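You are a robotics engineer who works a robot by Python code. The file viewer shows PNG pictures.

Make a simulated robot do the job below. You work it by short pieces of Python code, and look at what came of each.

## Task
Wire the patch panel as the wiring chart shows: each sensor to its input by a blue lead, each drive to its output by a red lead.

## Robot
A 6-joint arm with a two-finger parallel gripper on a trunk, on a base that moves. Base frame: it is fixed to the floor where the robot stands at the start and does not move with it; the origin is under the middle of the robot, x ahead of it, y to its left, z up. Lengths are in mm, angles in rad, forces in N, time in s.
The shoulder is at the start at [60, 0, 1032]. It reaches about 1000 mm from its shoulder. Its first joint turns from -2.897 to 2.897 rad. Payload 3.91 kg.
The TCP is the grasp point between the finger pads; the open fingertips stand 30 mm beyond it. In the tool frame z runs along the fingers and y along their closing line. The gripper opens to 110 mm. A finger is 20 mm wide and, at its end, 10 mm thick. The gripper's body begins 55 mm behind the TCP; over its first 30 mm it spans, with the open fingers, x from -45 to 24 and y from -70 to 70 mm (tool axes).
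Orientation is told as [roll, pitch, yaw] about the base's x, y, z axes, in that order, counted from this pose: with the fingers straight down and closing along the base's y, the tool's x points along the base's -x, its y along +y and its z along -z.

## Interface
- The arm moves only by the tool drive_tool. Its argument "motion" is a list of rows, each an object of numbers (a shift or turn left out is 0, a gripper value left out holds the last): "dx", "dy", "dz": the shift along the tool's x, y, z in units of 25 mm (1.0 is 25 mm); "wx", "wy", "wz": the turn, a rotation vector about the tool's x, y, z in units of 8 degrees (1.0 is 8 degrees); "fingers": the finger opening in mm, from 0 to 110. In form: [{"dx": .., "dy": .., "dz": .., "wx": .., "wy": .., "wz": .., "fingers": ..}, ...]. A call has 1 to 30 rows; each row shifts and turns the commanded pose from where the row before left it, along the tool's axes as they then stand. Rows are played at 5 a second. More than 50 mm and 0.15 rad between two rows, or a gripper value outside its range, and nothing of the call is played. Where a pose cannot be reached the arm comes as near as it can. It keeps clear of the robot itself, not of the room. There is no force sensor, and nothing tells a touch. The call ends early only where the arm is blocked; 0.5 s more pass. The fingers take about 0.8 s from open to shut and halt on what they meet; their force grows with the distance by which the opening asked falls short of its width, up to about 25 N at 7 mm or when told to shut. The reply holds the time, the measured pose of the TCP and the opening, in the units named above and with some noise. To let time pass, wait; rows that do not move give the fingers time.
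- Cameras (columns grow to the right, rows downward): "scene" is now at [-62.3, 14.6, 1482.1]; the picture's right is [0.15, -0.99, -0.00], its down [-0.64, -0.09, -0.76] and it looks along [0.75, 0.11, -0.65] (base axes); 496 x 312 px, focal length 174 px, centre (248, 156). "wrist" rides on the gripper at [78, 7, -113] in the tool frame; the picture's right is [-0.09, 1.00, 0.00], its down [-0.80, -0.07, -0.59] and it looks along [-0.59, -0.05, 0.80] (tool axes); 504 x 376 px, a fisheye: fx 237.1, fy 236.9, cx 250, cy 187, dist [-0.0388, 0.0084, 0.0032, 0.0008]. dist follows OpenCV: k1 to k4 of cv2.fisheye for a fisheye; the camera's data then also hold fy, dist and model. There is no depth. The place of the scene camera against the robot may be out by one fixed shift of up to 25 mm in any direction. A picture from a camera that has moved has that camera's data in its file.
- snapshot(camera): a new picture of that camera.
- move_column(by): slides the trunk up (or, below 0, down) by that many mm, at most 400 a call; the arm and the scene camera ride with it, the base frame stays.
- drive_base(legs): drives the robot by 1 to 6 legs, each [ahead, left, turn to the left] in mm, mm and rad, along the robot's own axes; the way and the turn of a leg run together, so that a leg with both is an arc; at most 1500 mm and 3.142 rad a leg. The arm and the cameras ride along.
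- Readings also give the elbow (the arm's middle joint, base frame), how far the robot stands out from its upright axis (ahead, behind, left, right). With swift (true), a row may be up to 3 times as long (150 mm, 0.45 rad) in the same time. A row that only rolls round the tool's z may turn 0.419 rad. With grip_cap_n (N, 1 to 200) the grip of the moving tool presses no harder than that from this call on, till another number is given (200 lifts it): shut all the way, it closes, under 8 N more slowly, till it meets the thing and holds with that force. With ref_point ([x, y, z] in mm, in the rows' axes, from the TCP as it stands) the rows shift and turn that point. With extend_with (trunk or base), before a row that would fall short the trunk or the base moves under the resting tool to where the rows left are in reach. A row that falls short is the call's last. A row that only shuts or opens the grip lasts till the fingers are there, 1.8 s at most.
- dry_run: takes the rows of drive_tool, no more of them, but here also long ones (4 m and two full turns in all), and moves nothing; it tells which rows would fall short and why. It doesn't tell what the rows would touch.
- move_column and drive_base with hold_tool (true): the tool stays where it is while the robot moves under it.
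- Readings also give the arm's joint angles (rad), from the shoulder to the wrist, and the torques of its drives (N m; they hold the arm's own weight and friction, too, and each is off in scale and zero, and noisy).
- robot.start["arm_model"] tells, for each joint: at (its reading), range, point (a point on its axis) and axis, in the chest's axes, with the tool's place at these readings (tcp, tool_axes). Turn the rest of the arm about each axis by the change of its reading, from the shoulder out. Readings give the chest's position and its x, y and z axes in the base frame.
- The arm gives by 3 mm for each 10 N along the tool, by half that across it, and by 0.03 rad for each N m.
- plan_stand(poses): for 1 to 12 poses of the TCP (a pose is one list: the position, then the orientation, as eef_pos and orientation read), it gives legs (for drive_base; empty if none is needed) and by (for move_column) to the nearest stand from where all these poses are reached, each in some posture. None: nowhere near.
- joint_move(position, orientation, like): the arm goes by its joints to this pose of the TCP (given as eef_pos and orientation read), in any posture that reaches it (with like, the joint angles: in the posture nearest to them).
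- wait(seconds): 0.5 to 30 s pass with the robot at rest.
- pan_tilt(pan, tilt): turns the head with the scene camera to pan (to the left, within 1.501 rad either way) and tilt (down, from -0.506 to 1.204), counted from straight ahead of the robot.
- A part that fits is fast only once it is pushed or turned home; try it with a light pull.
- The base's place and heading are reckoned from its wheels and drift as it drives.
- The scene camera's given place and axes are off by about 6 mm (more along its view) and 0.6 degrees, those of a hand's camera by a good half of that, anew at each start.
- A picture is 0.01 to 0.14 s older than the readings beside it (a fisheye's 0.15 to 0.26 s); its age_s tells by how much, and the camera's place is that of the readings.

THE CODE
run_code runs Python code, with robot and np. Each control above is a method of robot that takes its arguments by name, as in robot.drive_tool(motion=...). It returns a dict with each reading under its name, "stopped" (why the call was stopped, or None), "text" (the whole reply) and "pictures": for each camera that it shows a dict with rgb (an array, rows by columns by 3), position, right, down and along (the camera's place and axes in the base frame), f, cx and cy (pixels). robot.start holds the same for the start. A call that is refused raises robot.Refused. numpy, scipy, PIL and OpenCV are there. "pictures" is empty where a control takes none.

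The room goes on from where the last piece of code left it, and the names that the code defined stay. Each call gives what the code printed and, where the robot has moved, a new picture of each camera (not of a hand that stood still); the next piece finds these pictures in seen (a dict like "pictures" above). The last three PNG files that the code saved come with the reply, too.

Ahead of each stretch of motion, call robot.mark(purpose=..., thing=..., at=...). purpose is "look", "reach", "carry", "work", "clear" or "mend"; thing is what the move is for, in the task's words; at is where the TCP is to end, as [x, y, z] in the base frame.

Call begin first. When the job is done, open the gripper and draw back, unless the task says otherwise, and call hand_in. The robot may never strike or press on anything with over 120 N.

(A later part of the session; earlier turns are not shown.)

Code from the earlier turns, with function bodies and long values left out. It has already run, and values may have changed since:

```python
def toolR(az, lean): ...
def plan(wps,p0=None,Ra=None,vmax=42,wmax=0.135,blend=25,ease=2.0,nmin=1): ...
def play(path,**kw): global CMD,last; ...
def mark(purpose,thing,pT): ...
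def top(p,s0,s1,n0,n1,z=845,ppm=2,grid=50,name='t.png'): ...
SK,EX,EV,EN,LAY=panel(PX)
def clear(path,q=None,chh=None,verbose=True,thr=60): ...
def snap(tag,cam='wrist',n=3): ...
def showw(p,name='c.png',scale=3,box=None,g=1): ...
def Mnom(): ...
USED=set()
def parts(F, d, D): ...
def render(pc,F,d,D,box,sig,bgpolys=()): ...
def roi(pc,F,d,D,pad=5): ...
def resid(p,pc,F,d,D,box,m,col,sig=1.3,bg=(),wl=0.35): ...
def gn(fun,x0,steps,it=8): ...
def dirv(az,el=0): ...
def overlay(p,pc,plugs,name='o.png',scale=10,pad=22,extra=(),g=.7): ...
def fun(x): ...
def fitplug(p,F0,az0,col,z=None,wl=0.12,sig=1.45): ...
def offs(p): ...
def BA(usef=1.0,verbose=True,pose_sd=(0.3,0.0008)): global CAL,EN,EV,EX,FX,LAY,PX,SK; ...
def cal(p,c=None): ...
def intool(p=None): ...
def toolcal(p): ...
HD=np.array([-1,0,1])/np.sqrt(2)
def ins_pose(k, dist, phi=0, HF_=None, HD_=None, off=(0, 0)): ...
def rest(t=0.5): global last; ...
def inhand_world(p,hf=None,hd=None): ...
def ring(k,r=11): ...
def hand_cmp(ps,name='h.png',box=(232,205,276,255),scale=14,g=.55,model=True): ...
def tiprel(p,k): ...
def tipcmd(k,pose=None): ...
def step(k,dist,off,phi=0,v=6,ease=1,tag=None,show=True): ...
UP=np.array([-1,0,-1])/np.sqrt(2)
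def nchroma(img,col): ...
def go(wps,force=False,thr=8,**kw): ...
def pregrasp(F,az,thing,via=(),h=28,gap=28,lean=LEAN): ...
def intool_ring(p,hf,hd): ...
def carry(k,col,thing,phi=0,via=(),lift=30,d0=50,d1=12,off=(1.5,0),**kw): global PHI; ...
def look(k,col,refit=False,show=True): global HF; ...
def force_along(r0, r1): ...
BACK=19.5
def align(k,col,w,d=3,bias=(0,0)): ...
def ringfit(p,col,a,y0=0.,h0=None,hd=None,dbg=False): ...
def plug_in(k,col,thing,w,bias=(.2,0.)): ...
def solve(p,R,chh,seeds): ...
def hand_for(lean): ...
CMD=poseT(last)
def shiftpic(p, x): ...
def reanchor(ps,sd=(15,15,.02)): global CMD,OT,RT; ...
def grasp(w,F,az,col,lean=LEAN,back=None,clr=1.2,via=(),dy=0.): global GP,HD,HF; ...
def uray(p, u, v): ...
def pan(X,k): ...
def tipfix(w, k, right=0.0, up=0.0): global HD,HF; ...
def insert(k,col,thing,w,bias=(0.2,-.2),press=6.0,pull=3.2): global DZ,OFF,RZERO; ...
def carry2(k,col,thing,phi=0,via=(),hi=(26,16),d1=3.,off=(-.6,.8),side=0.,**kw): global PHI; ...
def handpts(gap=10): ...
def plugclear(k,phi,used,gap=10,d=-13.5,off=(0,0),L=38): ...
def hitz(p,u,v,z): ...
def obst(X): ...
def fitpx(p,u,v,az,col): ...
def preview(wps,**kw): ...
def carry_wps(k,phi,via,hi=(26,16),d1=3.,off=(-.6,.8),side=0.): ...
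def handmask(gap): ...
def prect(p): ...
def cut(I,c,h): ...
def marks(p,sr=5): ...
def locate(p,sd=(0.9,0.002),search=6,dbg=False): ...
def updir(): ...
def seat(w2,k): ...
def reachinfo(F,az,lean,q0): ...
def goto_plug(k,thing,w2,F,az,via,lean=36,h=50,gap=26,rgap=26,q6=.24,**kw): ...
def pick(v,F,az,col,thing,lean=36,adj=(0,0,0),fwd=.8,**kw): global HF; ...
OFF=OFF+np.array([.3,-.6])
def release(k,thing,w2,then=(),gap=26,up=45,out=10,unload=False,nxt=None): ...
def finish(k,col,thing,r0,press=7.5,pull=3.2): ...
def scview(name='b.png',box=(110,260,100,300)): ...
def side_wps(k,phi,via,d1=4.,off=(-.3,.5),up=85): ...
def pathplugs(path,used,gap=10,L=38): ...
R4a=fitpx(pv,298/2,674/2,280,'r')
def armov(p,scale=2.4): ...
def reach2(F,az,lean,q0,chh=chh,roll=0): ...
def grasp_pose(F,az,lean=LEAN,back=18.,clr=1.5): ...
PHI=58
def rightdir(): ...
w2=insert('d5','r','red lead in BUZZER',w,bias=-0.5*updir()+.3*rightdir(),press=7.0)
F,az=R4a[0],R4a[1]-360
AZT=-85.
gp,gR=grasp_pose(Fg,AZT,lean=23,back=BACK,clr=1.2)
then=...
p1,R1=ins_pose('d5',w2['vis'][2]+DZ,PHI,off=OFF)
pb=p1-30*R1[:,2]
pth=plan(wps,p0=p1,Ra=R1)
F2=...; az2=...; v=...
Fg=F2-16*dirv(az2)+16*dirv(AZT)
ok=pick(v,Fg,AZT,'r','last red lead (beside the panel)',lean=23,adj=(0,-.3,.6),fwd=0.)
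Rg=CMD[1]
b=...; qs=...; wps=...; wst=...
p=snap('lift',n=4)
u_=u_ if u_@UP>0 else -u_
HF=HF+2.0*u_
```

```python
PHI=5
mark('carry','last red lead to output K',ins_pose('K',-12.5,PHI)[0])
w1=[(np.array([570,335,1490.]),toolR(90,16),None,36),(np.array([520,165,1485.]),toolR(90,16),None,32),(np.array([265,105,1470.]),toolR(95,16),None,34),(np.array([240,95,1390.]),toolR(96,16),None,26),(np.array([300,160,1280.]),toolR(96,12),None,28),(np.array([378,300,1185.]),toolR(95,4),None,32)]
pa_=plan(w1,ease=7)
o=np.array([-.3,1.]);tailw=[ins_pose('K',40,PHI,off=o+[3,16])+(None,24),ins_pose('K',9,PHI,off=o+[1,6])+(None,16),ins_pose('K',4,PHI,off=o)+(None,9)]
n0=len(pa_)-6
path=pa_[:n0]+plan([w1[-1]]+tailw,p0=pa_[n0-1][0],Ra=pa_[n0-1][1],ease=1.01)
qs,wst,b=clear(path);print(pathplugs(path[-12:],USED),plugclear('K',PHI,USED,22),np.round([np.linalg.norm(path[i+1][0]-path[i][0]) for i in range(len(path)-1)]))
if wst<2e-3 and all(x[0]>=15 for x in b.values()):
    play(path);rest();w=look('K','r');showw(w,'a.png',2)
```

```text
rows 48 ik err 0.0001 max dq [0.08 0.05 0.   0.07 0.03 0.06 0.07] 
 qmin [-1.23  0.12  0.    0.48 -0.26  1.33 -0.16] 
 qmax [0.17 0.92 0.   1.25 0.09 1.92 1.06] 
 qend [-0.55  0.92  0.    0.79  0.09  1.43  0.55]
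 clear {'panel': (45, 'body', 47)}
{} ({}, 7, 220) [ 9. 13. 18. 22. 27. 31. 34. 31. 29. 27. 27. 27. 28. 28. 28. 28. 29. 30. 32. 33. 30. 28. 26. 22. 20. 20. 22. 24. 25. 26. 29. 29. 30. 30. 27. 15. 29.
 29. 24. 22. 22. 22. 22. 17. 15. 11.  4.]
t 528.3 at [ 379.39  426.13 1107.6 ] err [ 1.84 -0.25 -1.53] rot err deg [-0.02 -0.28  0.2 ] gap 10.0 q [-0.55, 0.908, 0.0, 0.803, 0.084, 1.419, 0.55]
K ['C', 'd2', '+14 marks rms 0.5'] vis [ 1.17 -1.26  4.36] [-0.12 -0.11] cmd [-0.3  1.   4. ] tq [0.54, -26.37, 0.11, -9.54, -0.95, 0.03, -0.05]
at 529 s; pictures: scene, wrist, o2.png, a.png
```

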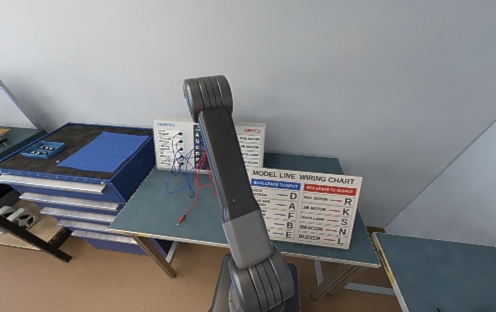

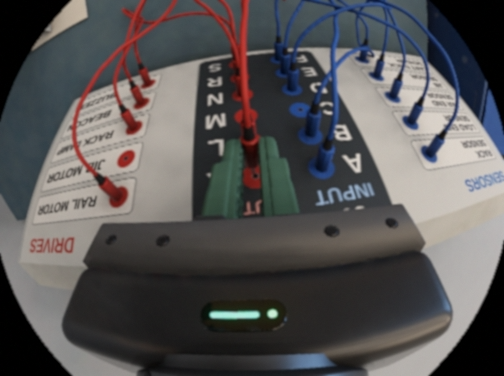

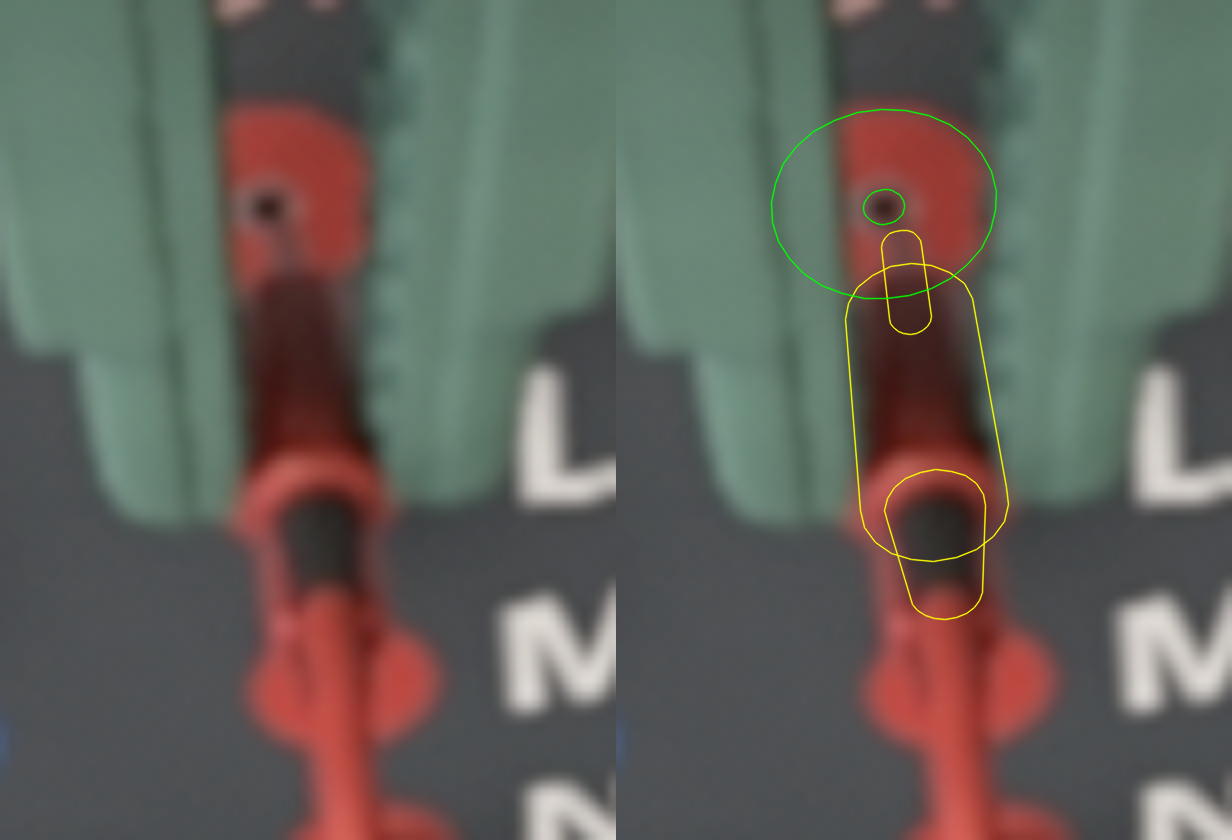

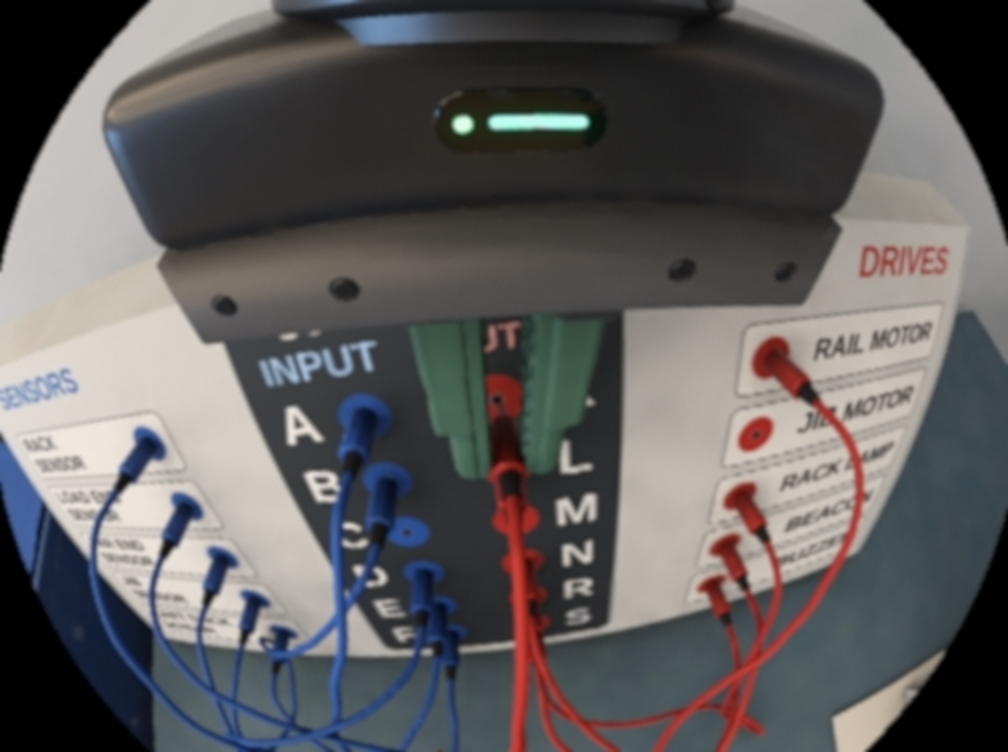

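```python
w2=insert('K','r','red lead in output K',w,bias=(-.1,-.4),press=7.5)
sc=scview();top(sc,0,620,-30,380,z=853,ppm=2);
```

```text
t 530.1 at [ 378.8   435.11 1102.9 ] err [ 2.57 -2.85 -1.81] rot err deg [-0.37 -0.44  0.21] gap 10.0 q [-0.545, 0.939, 0.0, 0.759, 0.086, 1.438, 0.545]
 half way: force 4.2 meas [ 1.23 -1.25 -6.34]
t 531.4 at [ 378.28  443.77 1098.7 ] err [ 2.09 -5.98 -0.53] rot err deg [-1.05 -0.47  0.22] gap 10.0 q [-0.536, 0.976, 0.0, 0.703, 0.089, 1.47, 0.538]
 pressed: force 14.2 meas [  0.77  -1.89 -15.61]
t 531.8 at [ 378.32  443.9  1098.7 ] err [ 2.14 -7.66  0.31] rot err deg [-1.11 -0.3   0.27] gap 10.0 q [-0.534, 0.977, 0.0, 0.698, 0.089, 1.475, 0.538]
 pressed more: force 16.0 meas [  0.66  -1.86 -15.7 ]
t 532.8 at [ 377.08  443.66 1098.6 ] err [ 0.86  0.9  -3.87] rot err deg [ 0.16 -0.17  0.14] gap 10.0 q [-0.539, 0.949, 0.0, 0.747, 0.082, 1.428, 0.539]
K ['C', 'd2', '+13 marks rms 0.5'] vis [ -0.05  -1.99 -15.33] [-0.12  0.25] cmd [ -1.57   1.86 -13.67] tq [-0.75, -31.84, 0.49, -9.37, -0.69, 1.51, 0.06]
 pulled: force -7.0 depth -15.3 seat -13.5
at 533 s; pictures: scene, wrist, o2.png, b.png, t.png
```

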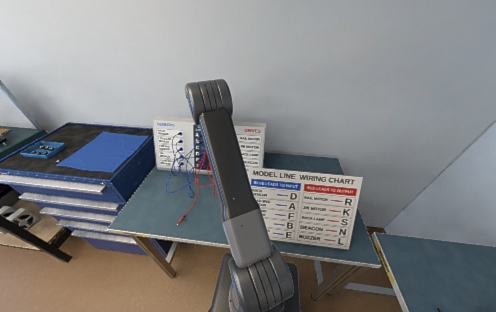

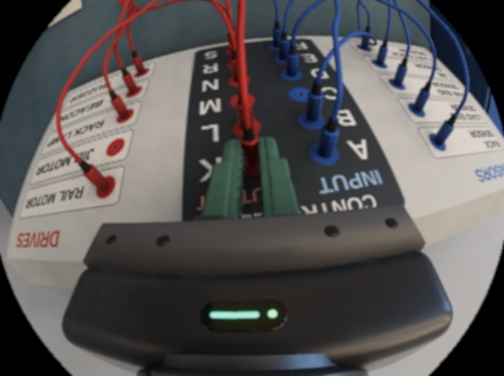

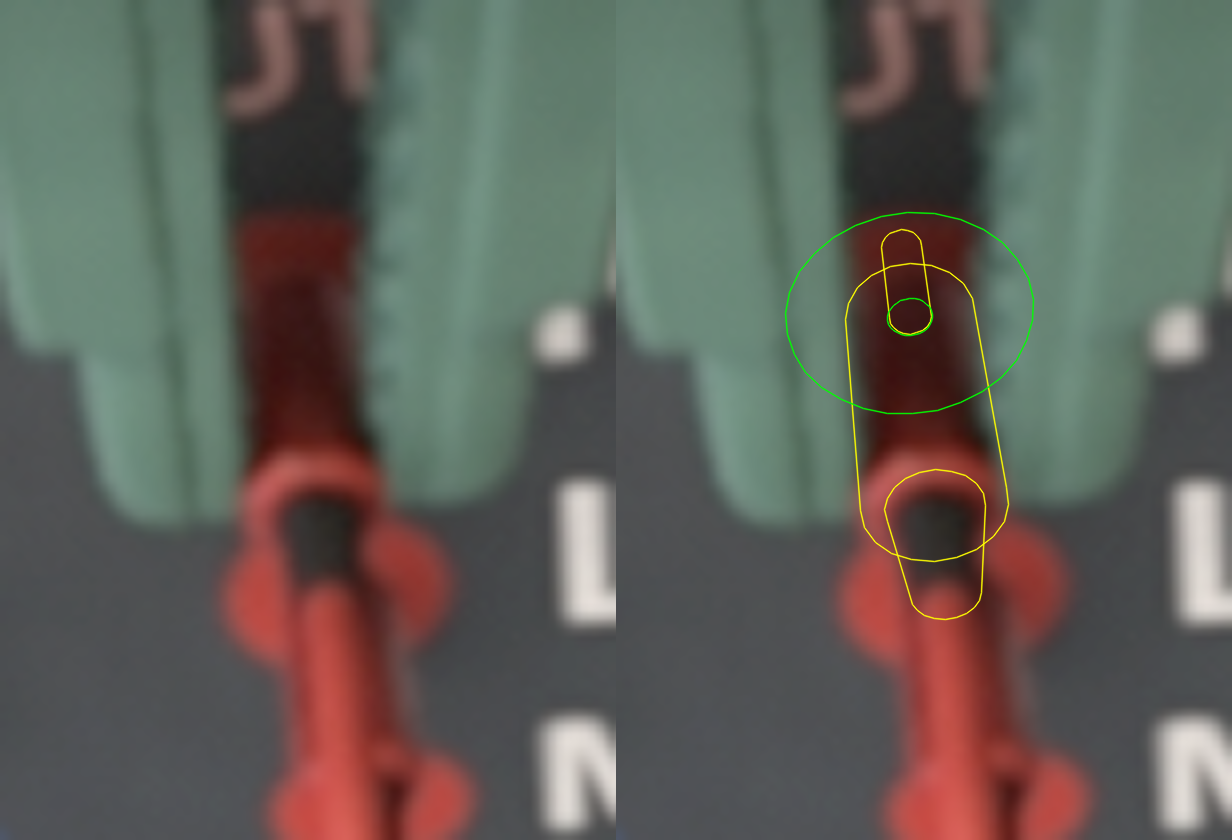

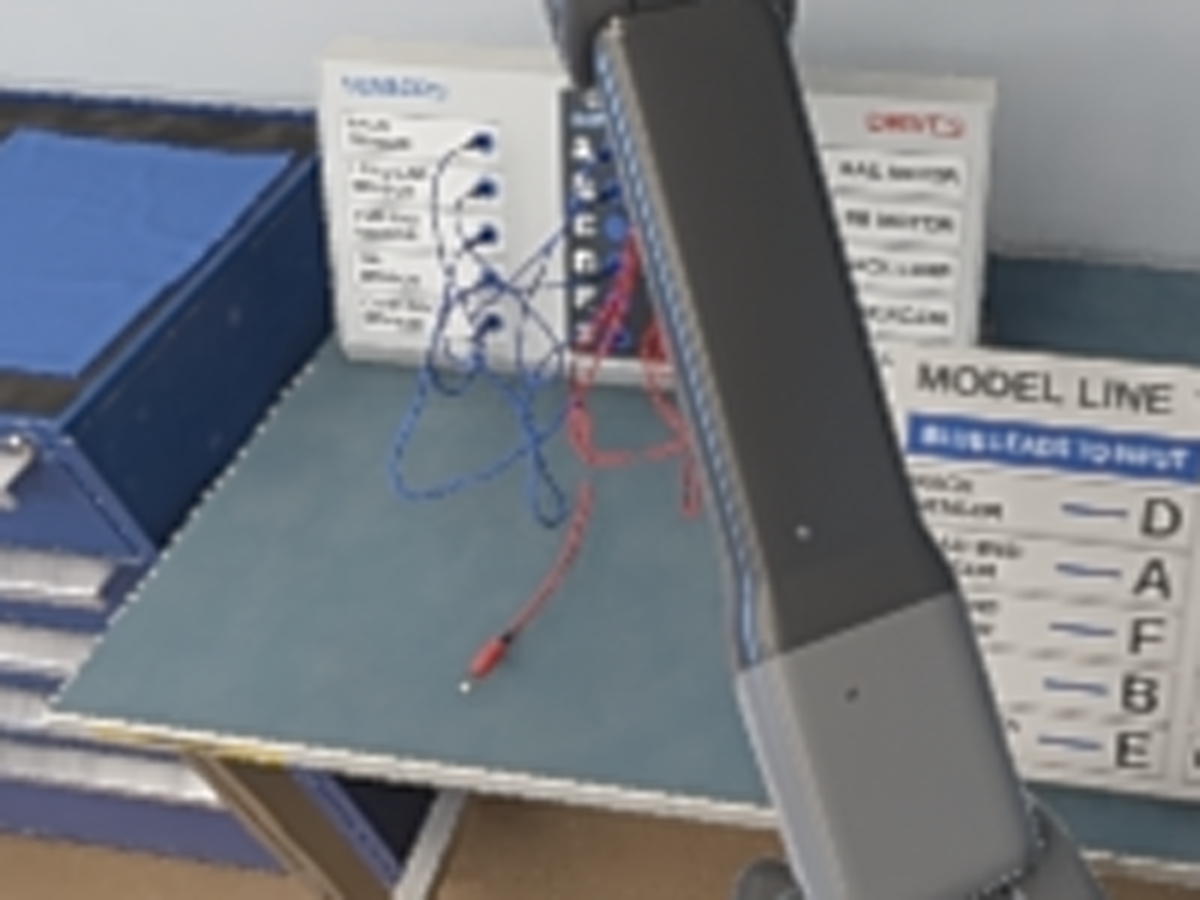

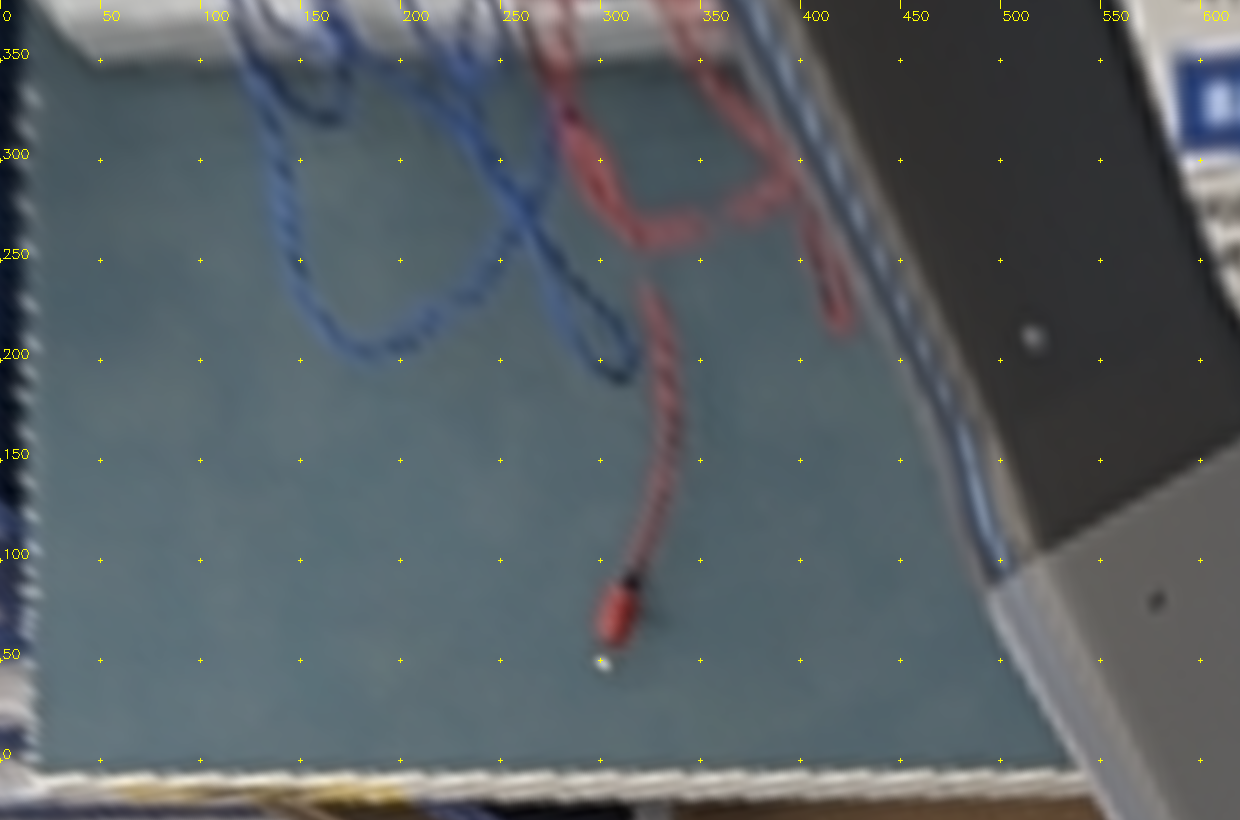

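```python
F=np.array([308,65,856.]);az=252
v=goto_plug('K','red lead in output K',w2,F,az,[(np.array([385,280,1185.]),toolR(108,6)),(np.array([350,160,1130.]),toolR(180,18)),(np.array([325,105,1060.]),toolR(232,29))],lean=34,h=42)
F2,az2,e=fitplug(v,F,az,'r');print(F2,az2,e)
overlay(v,cal(v),[(F2,dirv(az2))],'o.png',6,30);showw(v,'a.png',2)
```

```text
rows 33 ik 0.0 maxdq [0.05 0.1  0.   0.15 0.06 0.07 0.17] q6min 0.94 q7 -2.44 0.54 {'panel': (45, 'body', 0), 'table': (58, 'cam', 32)}
rows 31 ik 0.0001 {'panel': (37, 'body', 0)}
t 540.3 at [318.89  90.8  924.  ] err [ 1.64 -2.66  0.34] rot err deg [-0.07 -0.28 -0.17] gap 26.0 q [-0.84, 0.902, 0.0, 1.504, 0.607, 1.096, -2.384]
[308.5   65.75 856.  ] 251.13032896334533 7.327312002896281
at 541 s; pictures: scene, wrist, o.png, a.png
```

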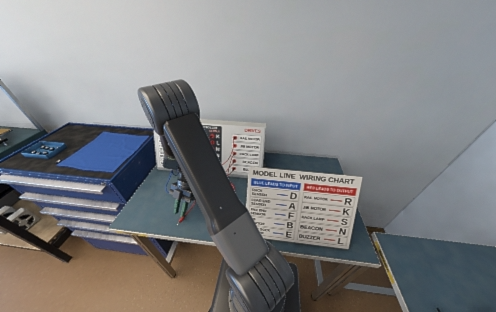

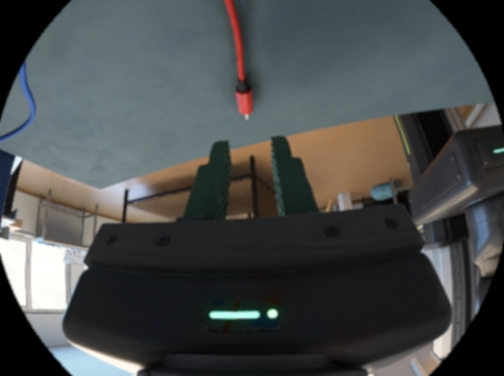

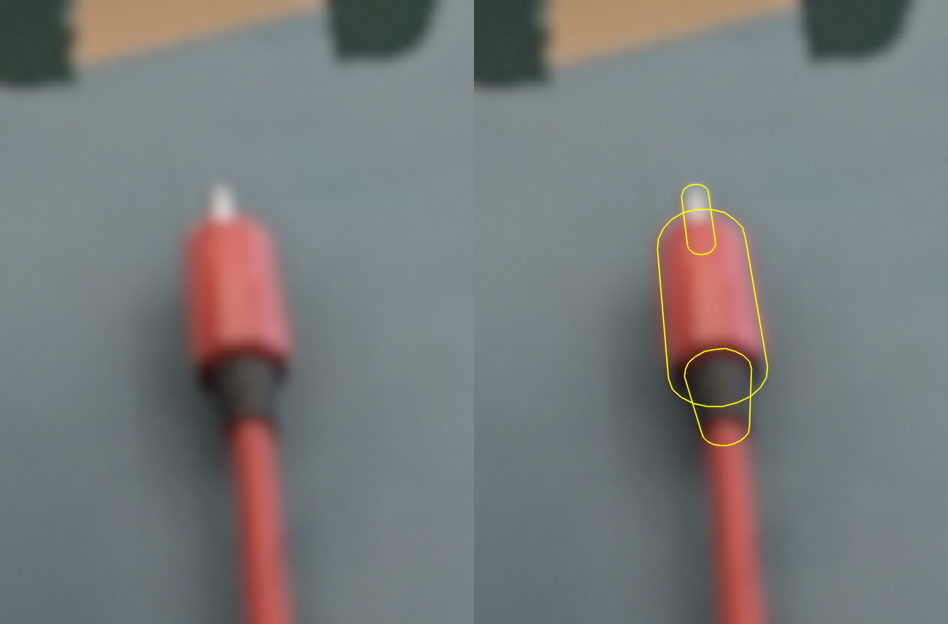

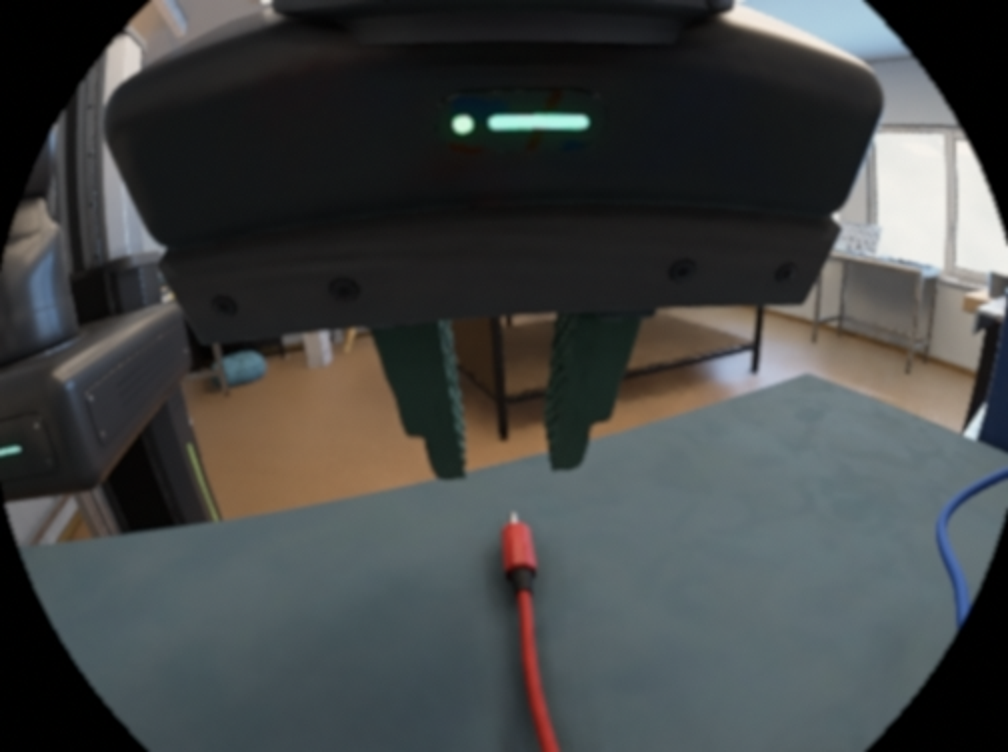

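```python
ok=pick(v,F2,az2,'r','red lead from output K (free plug)',lean=34,adj=(0,-.5,0),fwd=0.)
via=[(CMD[0]+[2,5,55],CMD[1],None,20),(np.array([370,130,1070.]),toolR(200,26)),(np.array([490,255,1170.]),toolR(122,16))]
PHI=63;wps=side_wps('d2',PHI,via,up=50);qs,wst,b=preview(wps);pp=pathplugs(plan(wps),USED);print(pp,plugclear('d2',PHI,USED,10),plugclear('d2',PHI,USED,19))
if ok and wst<2e-3 and all(x[0]>=25 for x in b.values()) and all(x[0]>7 for x in pp.values()):
    mark('carry','red lead from output K to JIB MOTOR',ins_pose('d2',-12.5,PHI)[0]);go(wps);rest()
    w=look('d2','r');showw(w,'a.png',2);hand_cmp([GP,w],scale=9)
```

```text
t 542.7 at [318.78  92.01 881.4 ] err [ 2.92 -2.48  0.77] rot err deg [-0.19 -0.28  0.16] gap 10.0 q [-0.838, 0.995, 0.0, 1.489, 0.635, 1.031, -2.429]
gap 10.0 tool-target [ 1.32 -3.38 -0.82] a 27.8 from table [-8.57 -2.58 35.78] ring [ -0.29 -25.03] 12.8 HF [-9.06 -0.3  36.3 ]
rows 36 ik 0.0002 maxdq [0.06 0.07 0.   0.05 0.16 0.04 0.15] q6min 0.83 q7 -2.42 0.19 {'panel': (38, 'body', 35)}
{'d1': (11.2, 35), 'd3': (22.5, 35)} ({'d1': (np.float64(10.3), 'finger')}, 20, 166) ({'d1': (np.float64(5.8), 'finger'), 'd3': (np.float64(18.4), 'finger')}, 20, 162)
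rows 36 ik 0.0002 maxdq 0.16 {'panel': (38, 'body', 35)}
t 551.8 at [ 521.64  398.71 1054.8 ] err [ 1.61 -2.12  1.13] rot err deg [-0.27 -0.2   0.21] gap 10.1 q [-0.065, 0.745, 0.0, 1.407, 1.204, 0.885, -0.143]
d2 ['C', 'M', '+10 marks rms 0.6'] vis [1.18 0.49 6.48] [-0.15 -0.28] cmd [-0.3  0.5  4. ] tq [0.44, -21.56, 0.73, -7.21, 0.3, 0.26, -0.01]
at 552 s; pictures: scene, wrist, o2.png, a.png, h.png
```

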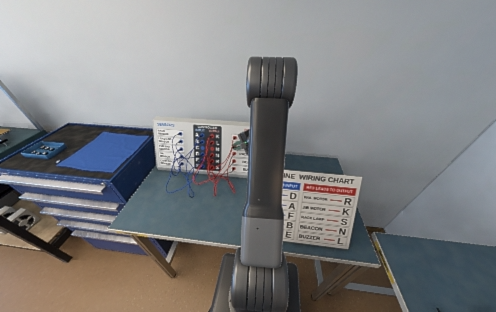

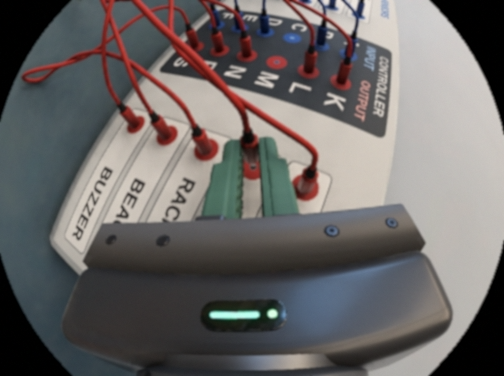

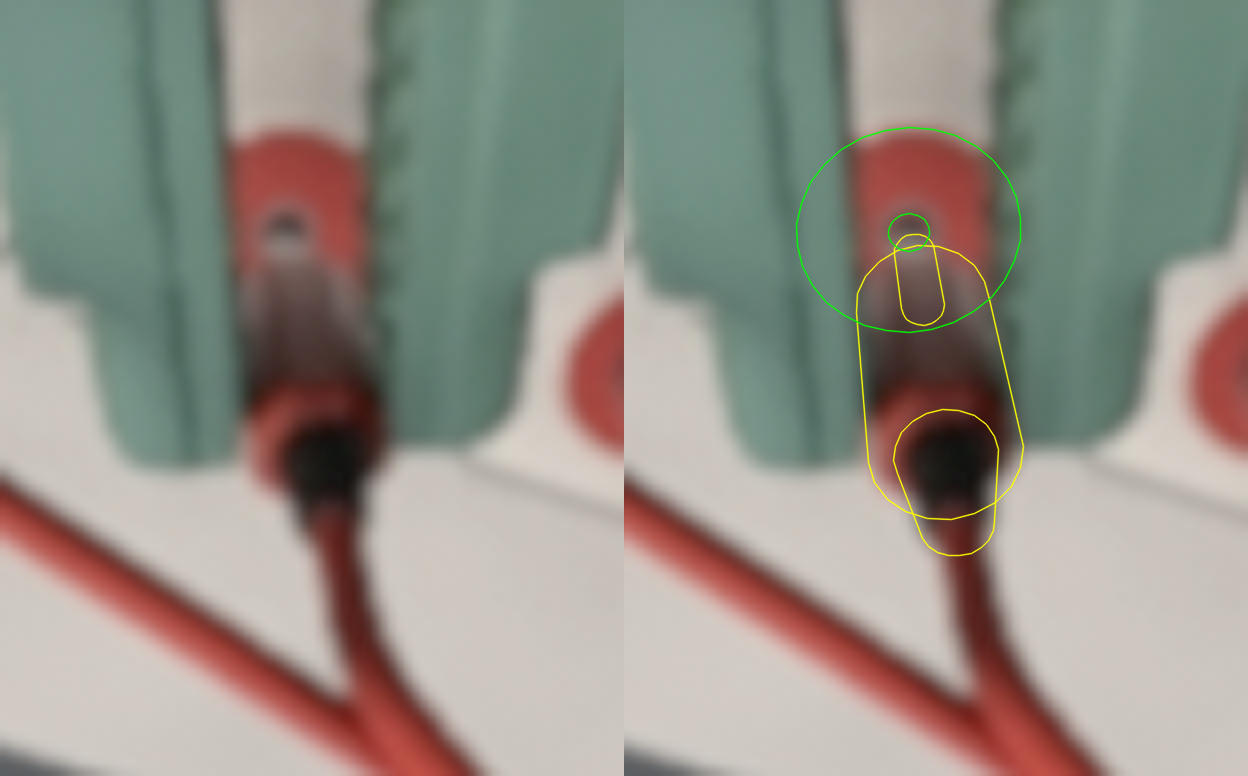

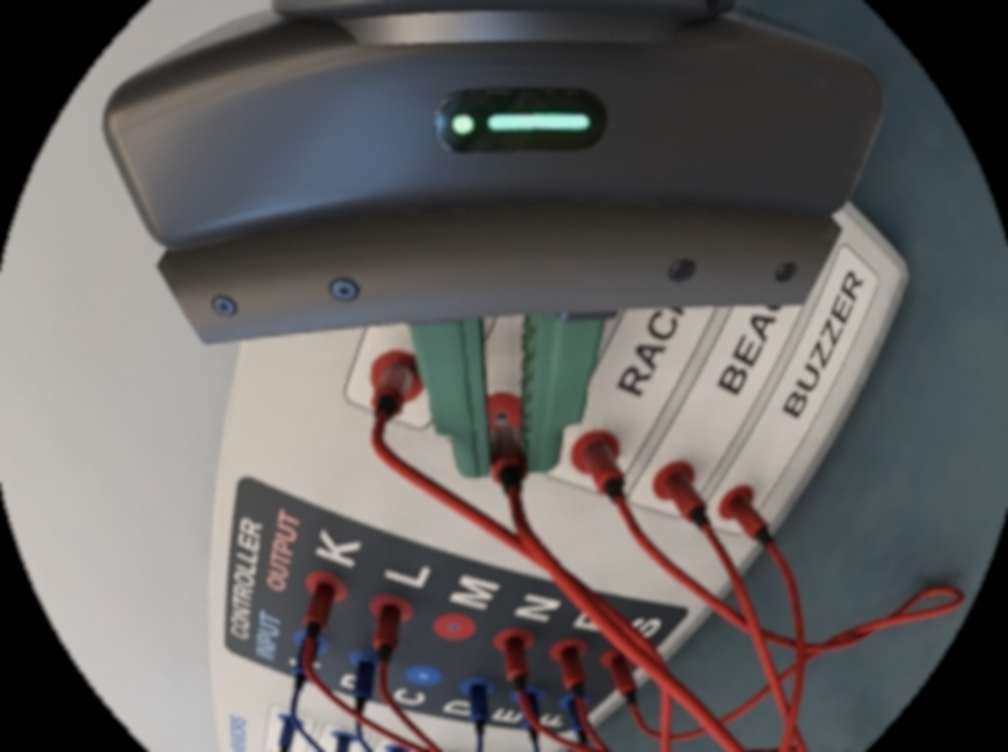

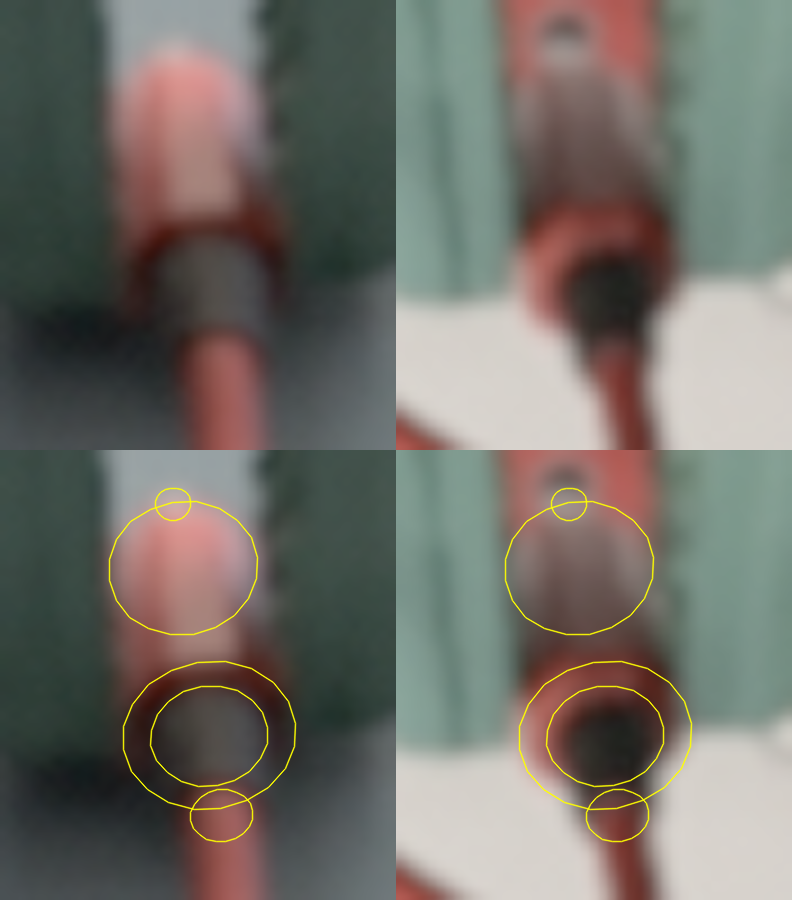

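```python
w2=insert('d2','r','red lead in JIB MOTOR',w,bias=-0.2*updir()+.2*rightdir(),press=7.0)
```

```text
t 553.6 at [ 520.27  410.68 1048.3 ] err [ 1.57 -2.95  1.42] rot err deg [-0.32 -0.29  0.11] gap 10.0 q [-0.068, 0.777, 0.0, 1.368, 1.197, 0.883, -0.133]
 half way: force 1.5 meas [ 0.07 -0.56 -7.15]
t 554.8 at [ 521.03  417.08 1045.6 ] err [ 2.37 -7.89  3.99] rot err deg [-0.56 -0.03  0.55] gap 10.0 q [-0.065, 0.799, 0.0, 1.339, 1.189, 0.901, -0.122]
 pressed: force 14.4 meas [  0.47  -0.46 -13.83]
t 555.2 at [ 521.2   417.18 1045.5 ] err [ 2.55 -9.6   4.73] rot err deg [-0.71  0.18  0.94] gap 10.0 q [-0.063, 0.805, 0.0, 1.333, 1.187, 0.906, -0.122]
 pressed more: force 19.1 meas [  0.34  -0.6  -13.76]
t 556.2 at [ 521.54  417.6  1045.3 ] err [ 2.84  1.81 -0.58] rot err deg [-0.22 -0.35 -0.01] gap 10.0 q [-0.068, 0.787, 0.0, 1.358, 1.197, 0.881, -0.131]
d2 ['C', 'M', '+9 marks rms 0.9'] vis [ -0.06  -0.51 -13.62] [ 0.36 -0.17] cmd [ -1.57  -0.26 -12.86] tq [-2.02, -24.3, 0.59, -5.78, 0.69, 1.58, -0.05]
 pulled: force -6.8 depth -13.6 seat -13.6
at 557 s; pictures: scene, wrist, o2.png
```

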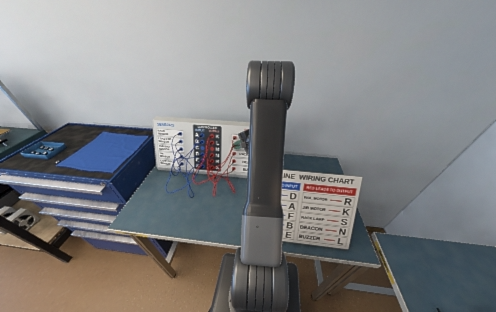

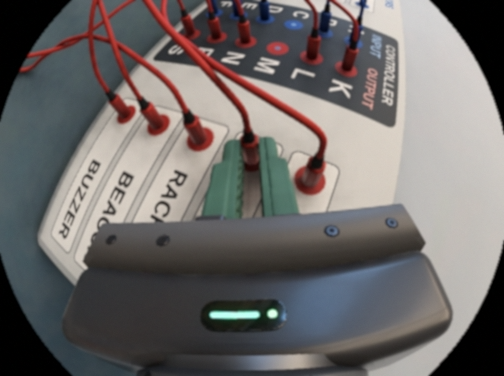

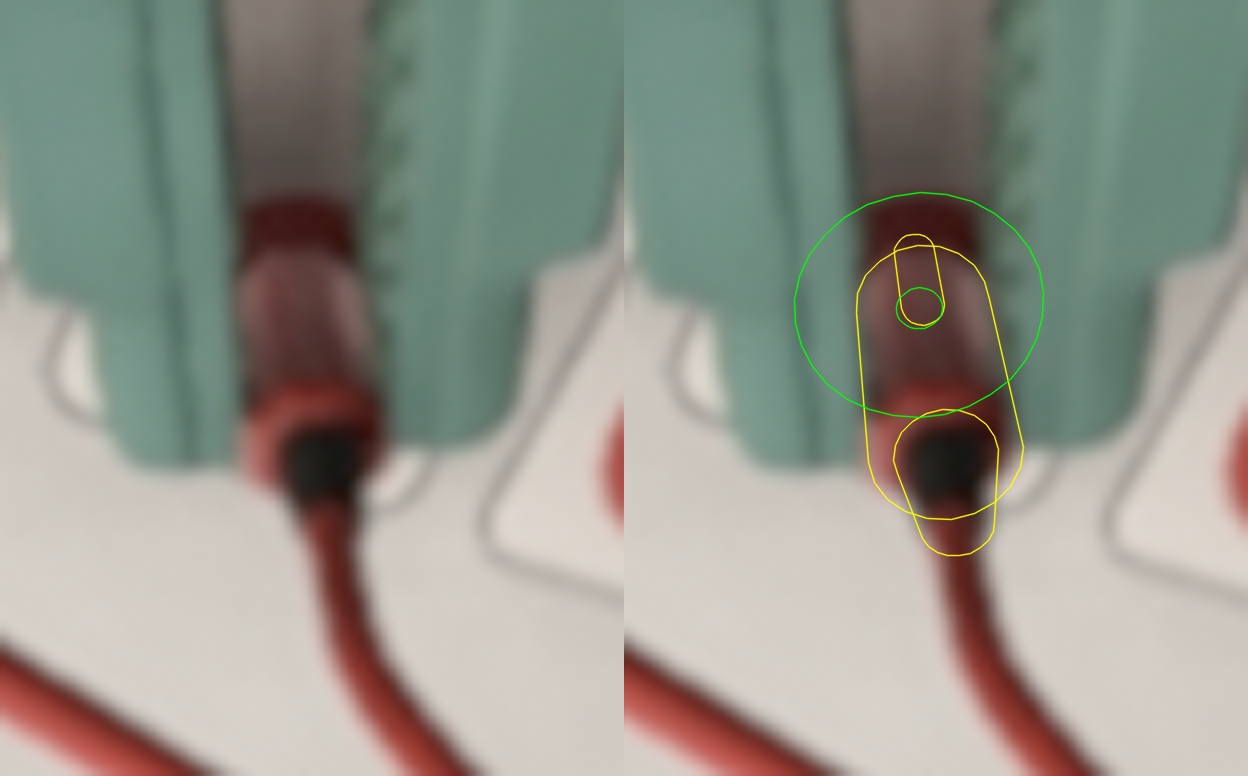

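```python
then=[(np.array([560,375,1140.]),toolR(115,22),19,30),(np.array([470,300,1215.]),toolR(98,22),90),(np.array([355,265,1205.]),toolR(90,24),90)]
p1,R1=ins_pose('d2',w2['vis'][2]+DZ,PHI,off=OFF);pb=p1-35*R1[:,2]
wps=[(pb,R1,None,28)]+then
qs,wst,b=preview(wps,p0=p1,Ra=R1);pth=plan(wps,p0=p1,Ra=R1);print(pathplugs(pth[:7],USED,19),pathplugs(pth[6:],USED,90),[x[2] for x in pth])
if wst<2e-3 and all(x[0]>=15 for x in b.values()):
    v=release('d2','red lead in JIB MOTOR',w2,then=then,gap=19,up=35,out=0)
    v=snap('final',n=8);v['gap']=10;print(locate(v));showw(v,'a.png',4,box=(90,130,420,376))
    overlay(v,cal(v),[(SK[k],-EN) for k in sorted(USED)],'o.png',4.5,6);print(sorted(USED),len(USED))
```

```text
rows 20 ik 0.0001 maxdq [0.09 0.05 0.   0.03 0.11 0.05 0.21] q6min 0.82 q7 -0.16 1.03 {'panel': (22, 'body', 0)}
{'d1': (6.1, 0), 'd3': (21.8, 0)} {'d1': (21.6, 0)} [None, None, 19, 19, 19, 19, 19, 19, 19, 19, 19, 19, 90, 90, 90, 90, 90, 90, 90, 90]
rows 21 ik 0.0001 {'panel': (18, 'body', 0)}
t 562.0 at [ 357.85  264.7  1203.5 ] err [ 2.85 -0.3  -1.5 ] rot err deg [-0.16 -0.37 -0.05] gap 89.8 q [-0.881, 0.426, 0.0, 1.454, -0.372, 1.018, 1.023]
{'C': [-0.0, -0.9], 'M': [0.3, -0.7], '+19 marks rms 0.6': 0}
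['A', 'B', 'D', 'E', 'F', 'K', 'L', 'N', 'R', 'S', 'd1', 'd2', 'd3', 'd4', 'd5', 's1', 's2', 's3', 's4', 's5'] 20
at 563 s; pictures: scene, wrist, a.png, o.png
```

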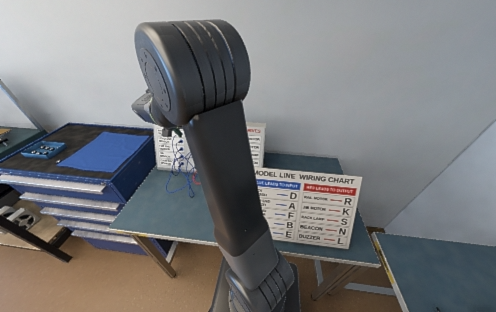

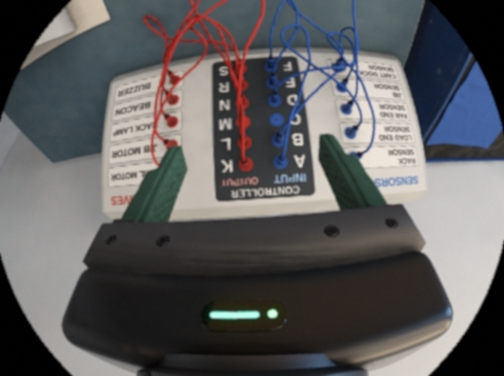

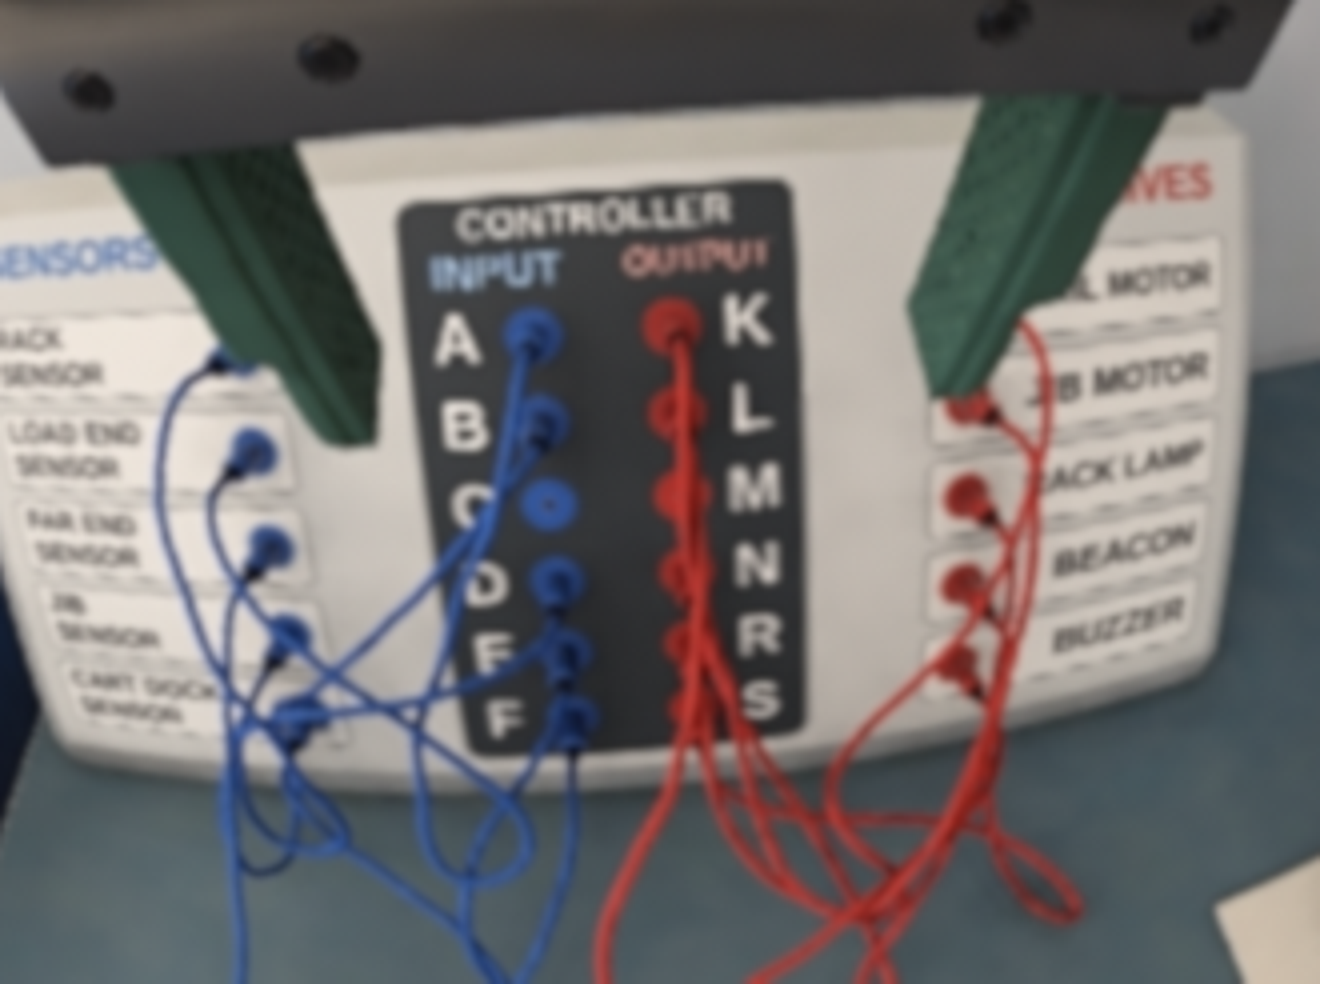

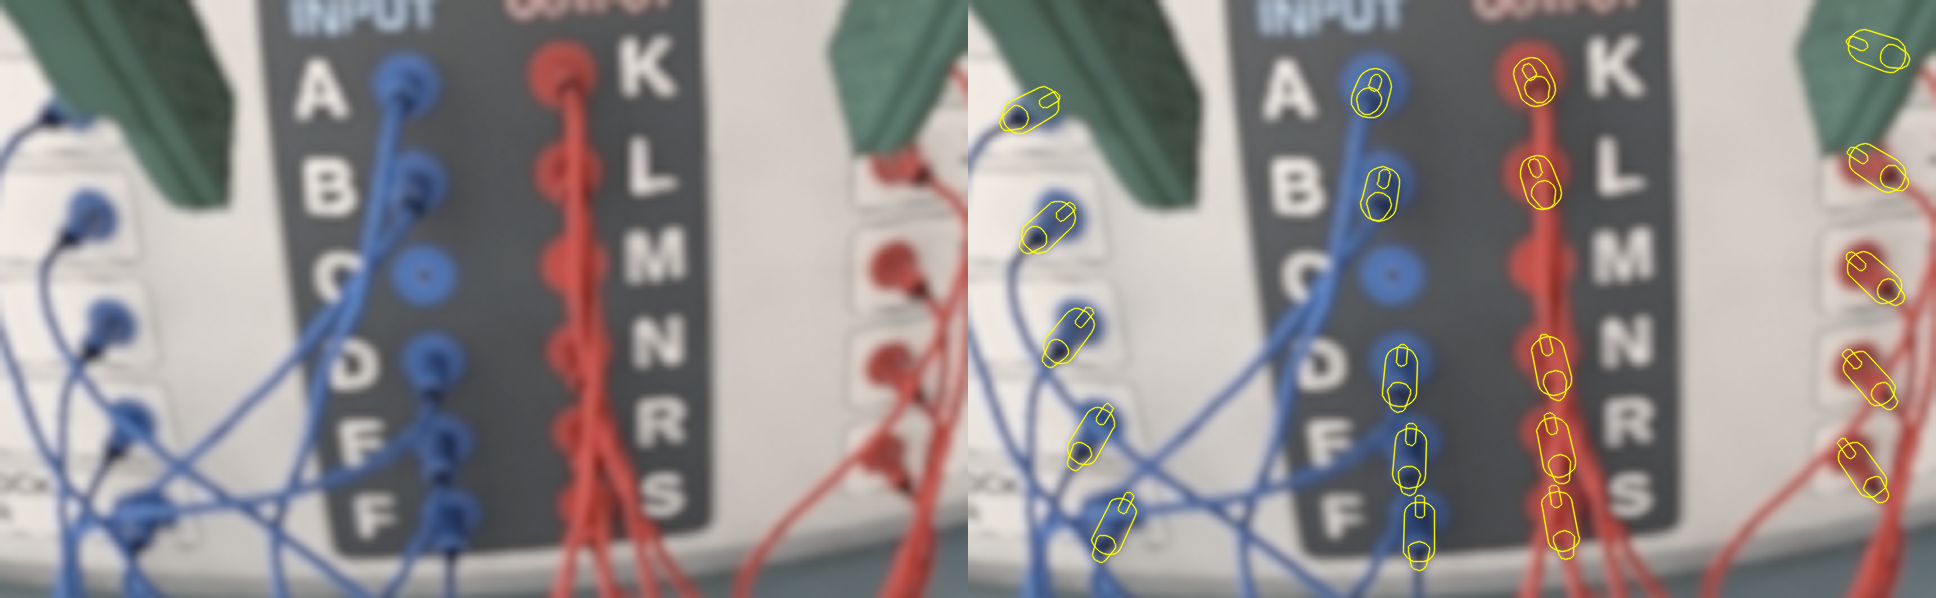

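```python
from PIL import Image
r1=robot.snapshot(camera="scene")
r2=robot.snapshot(camera="wrist")
a=r1["pictures"]["scene"]["rgb"]; b=r2["pictures"]["wrist"]["rgb"]
Image.fromarray(np.asarray(a).astype('uint8')).resize((496*3,312*3),Image.LANCZOS).save('fin_scene.png')
Image.fromarray(np.asarray(b).astype('uint8')).resize((504*3,376*3),Image.LANCZOS).save('fin_wrist.png')
print(r2["text"][:1200])
```

```text
taken
at 563 s; pictures: fin_scene.png, fin_wrist.png
```

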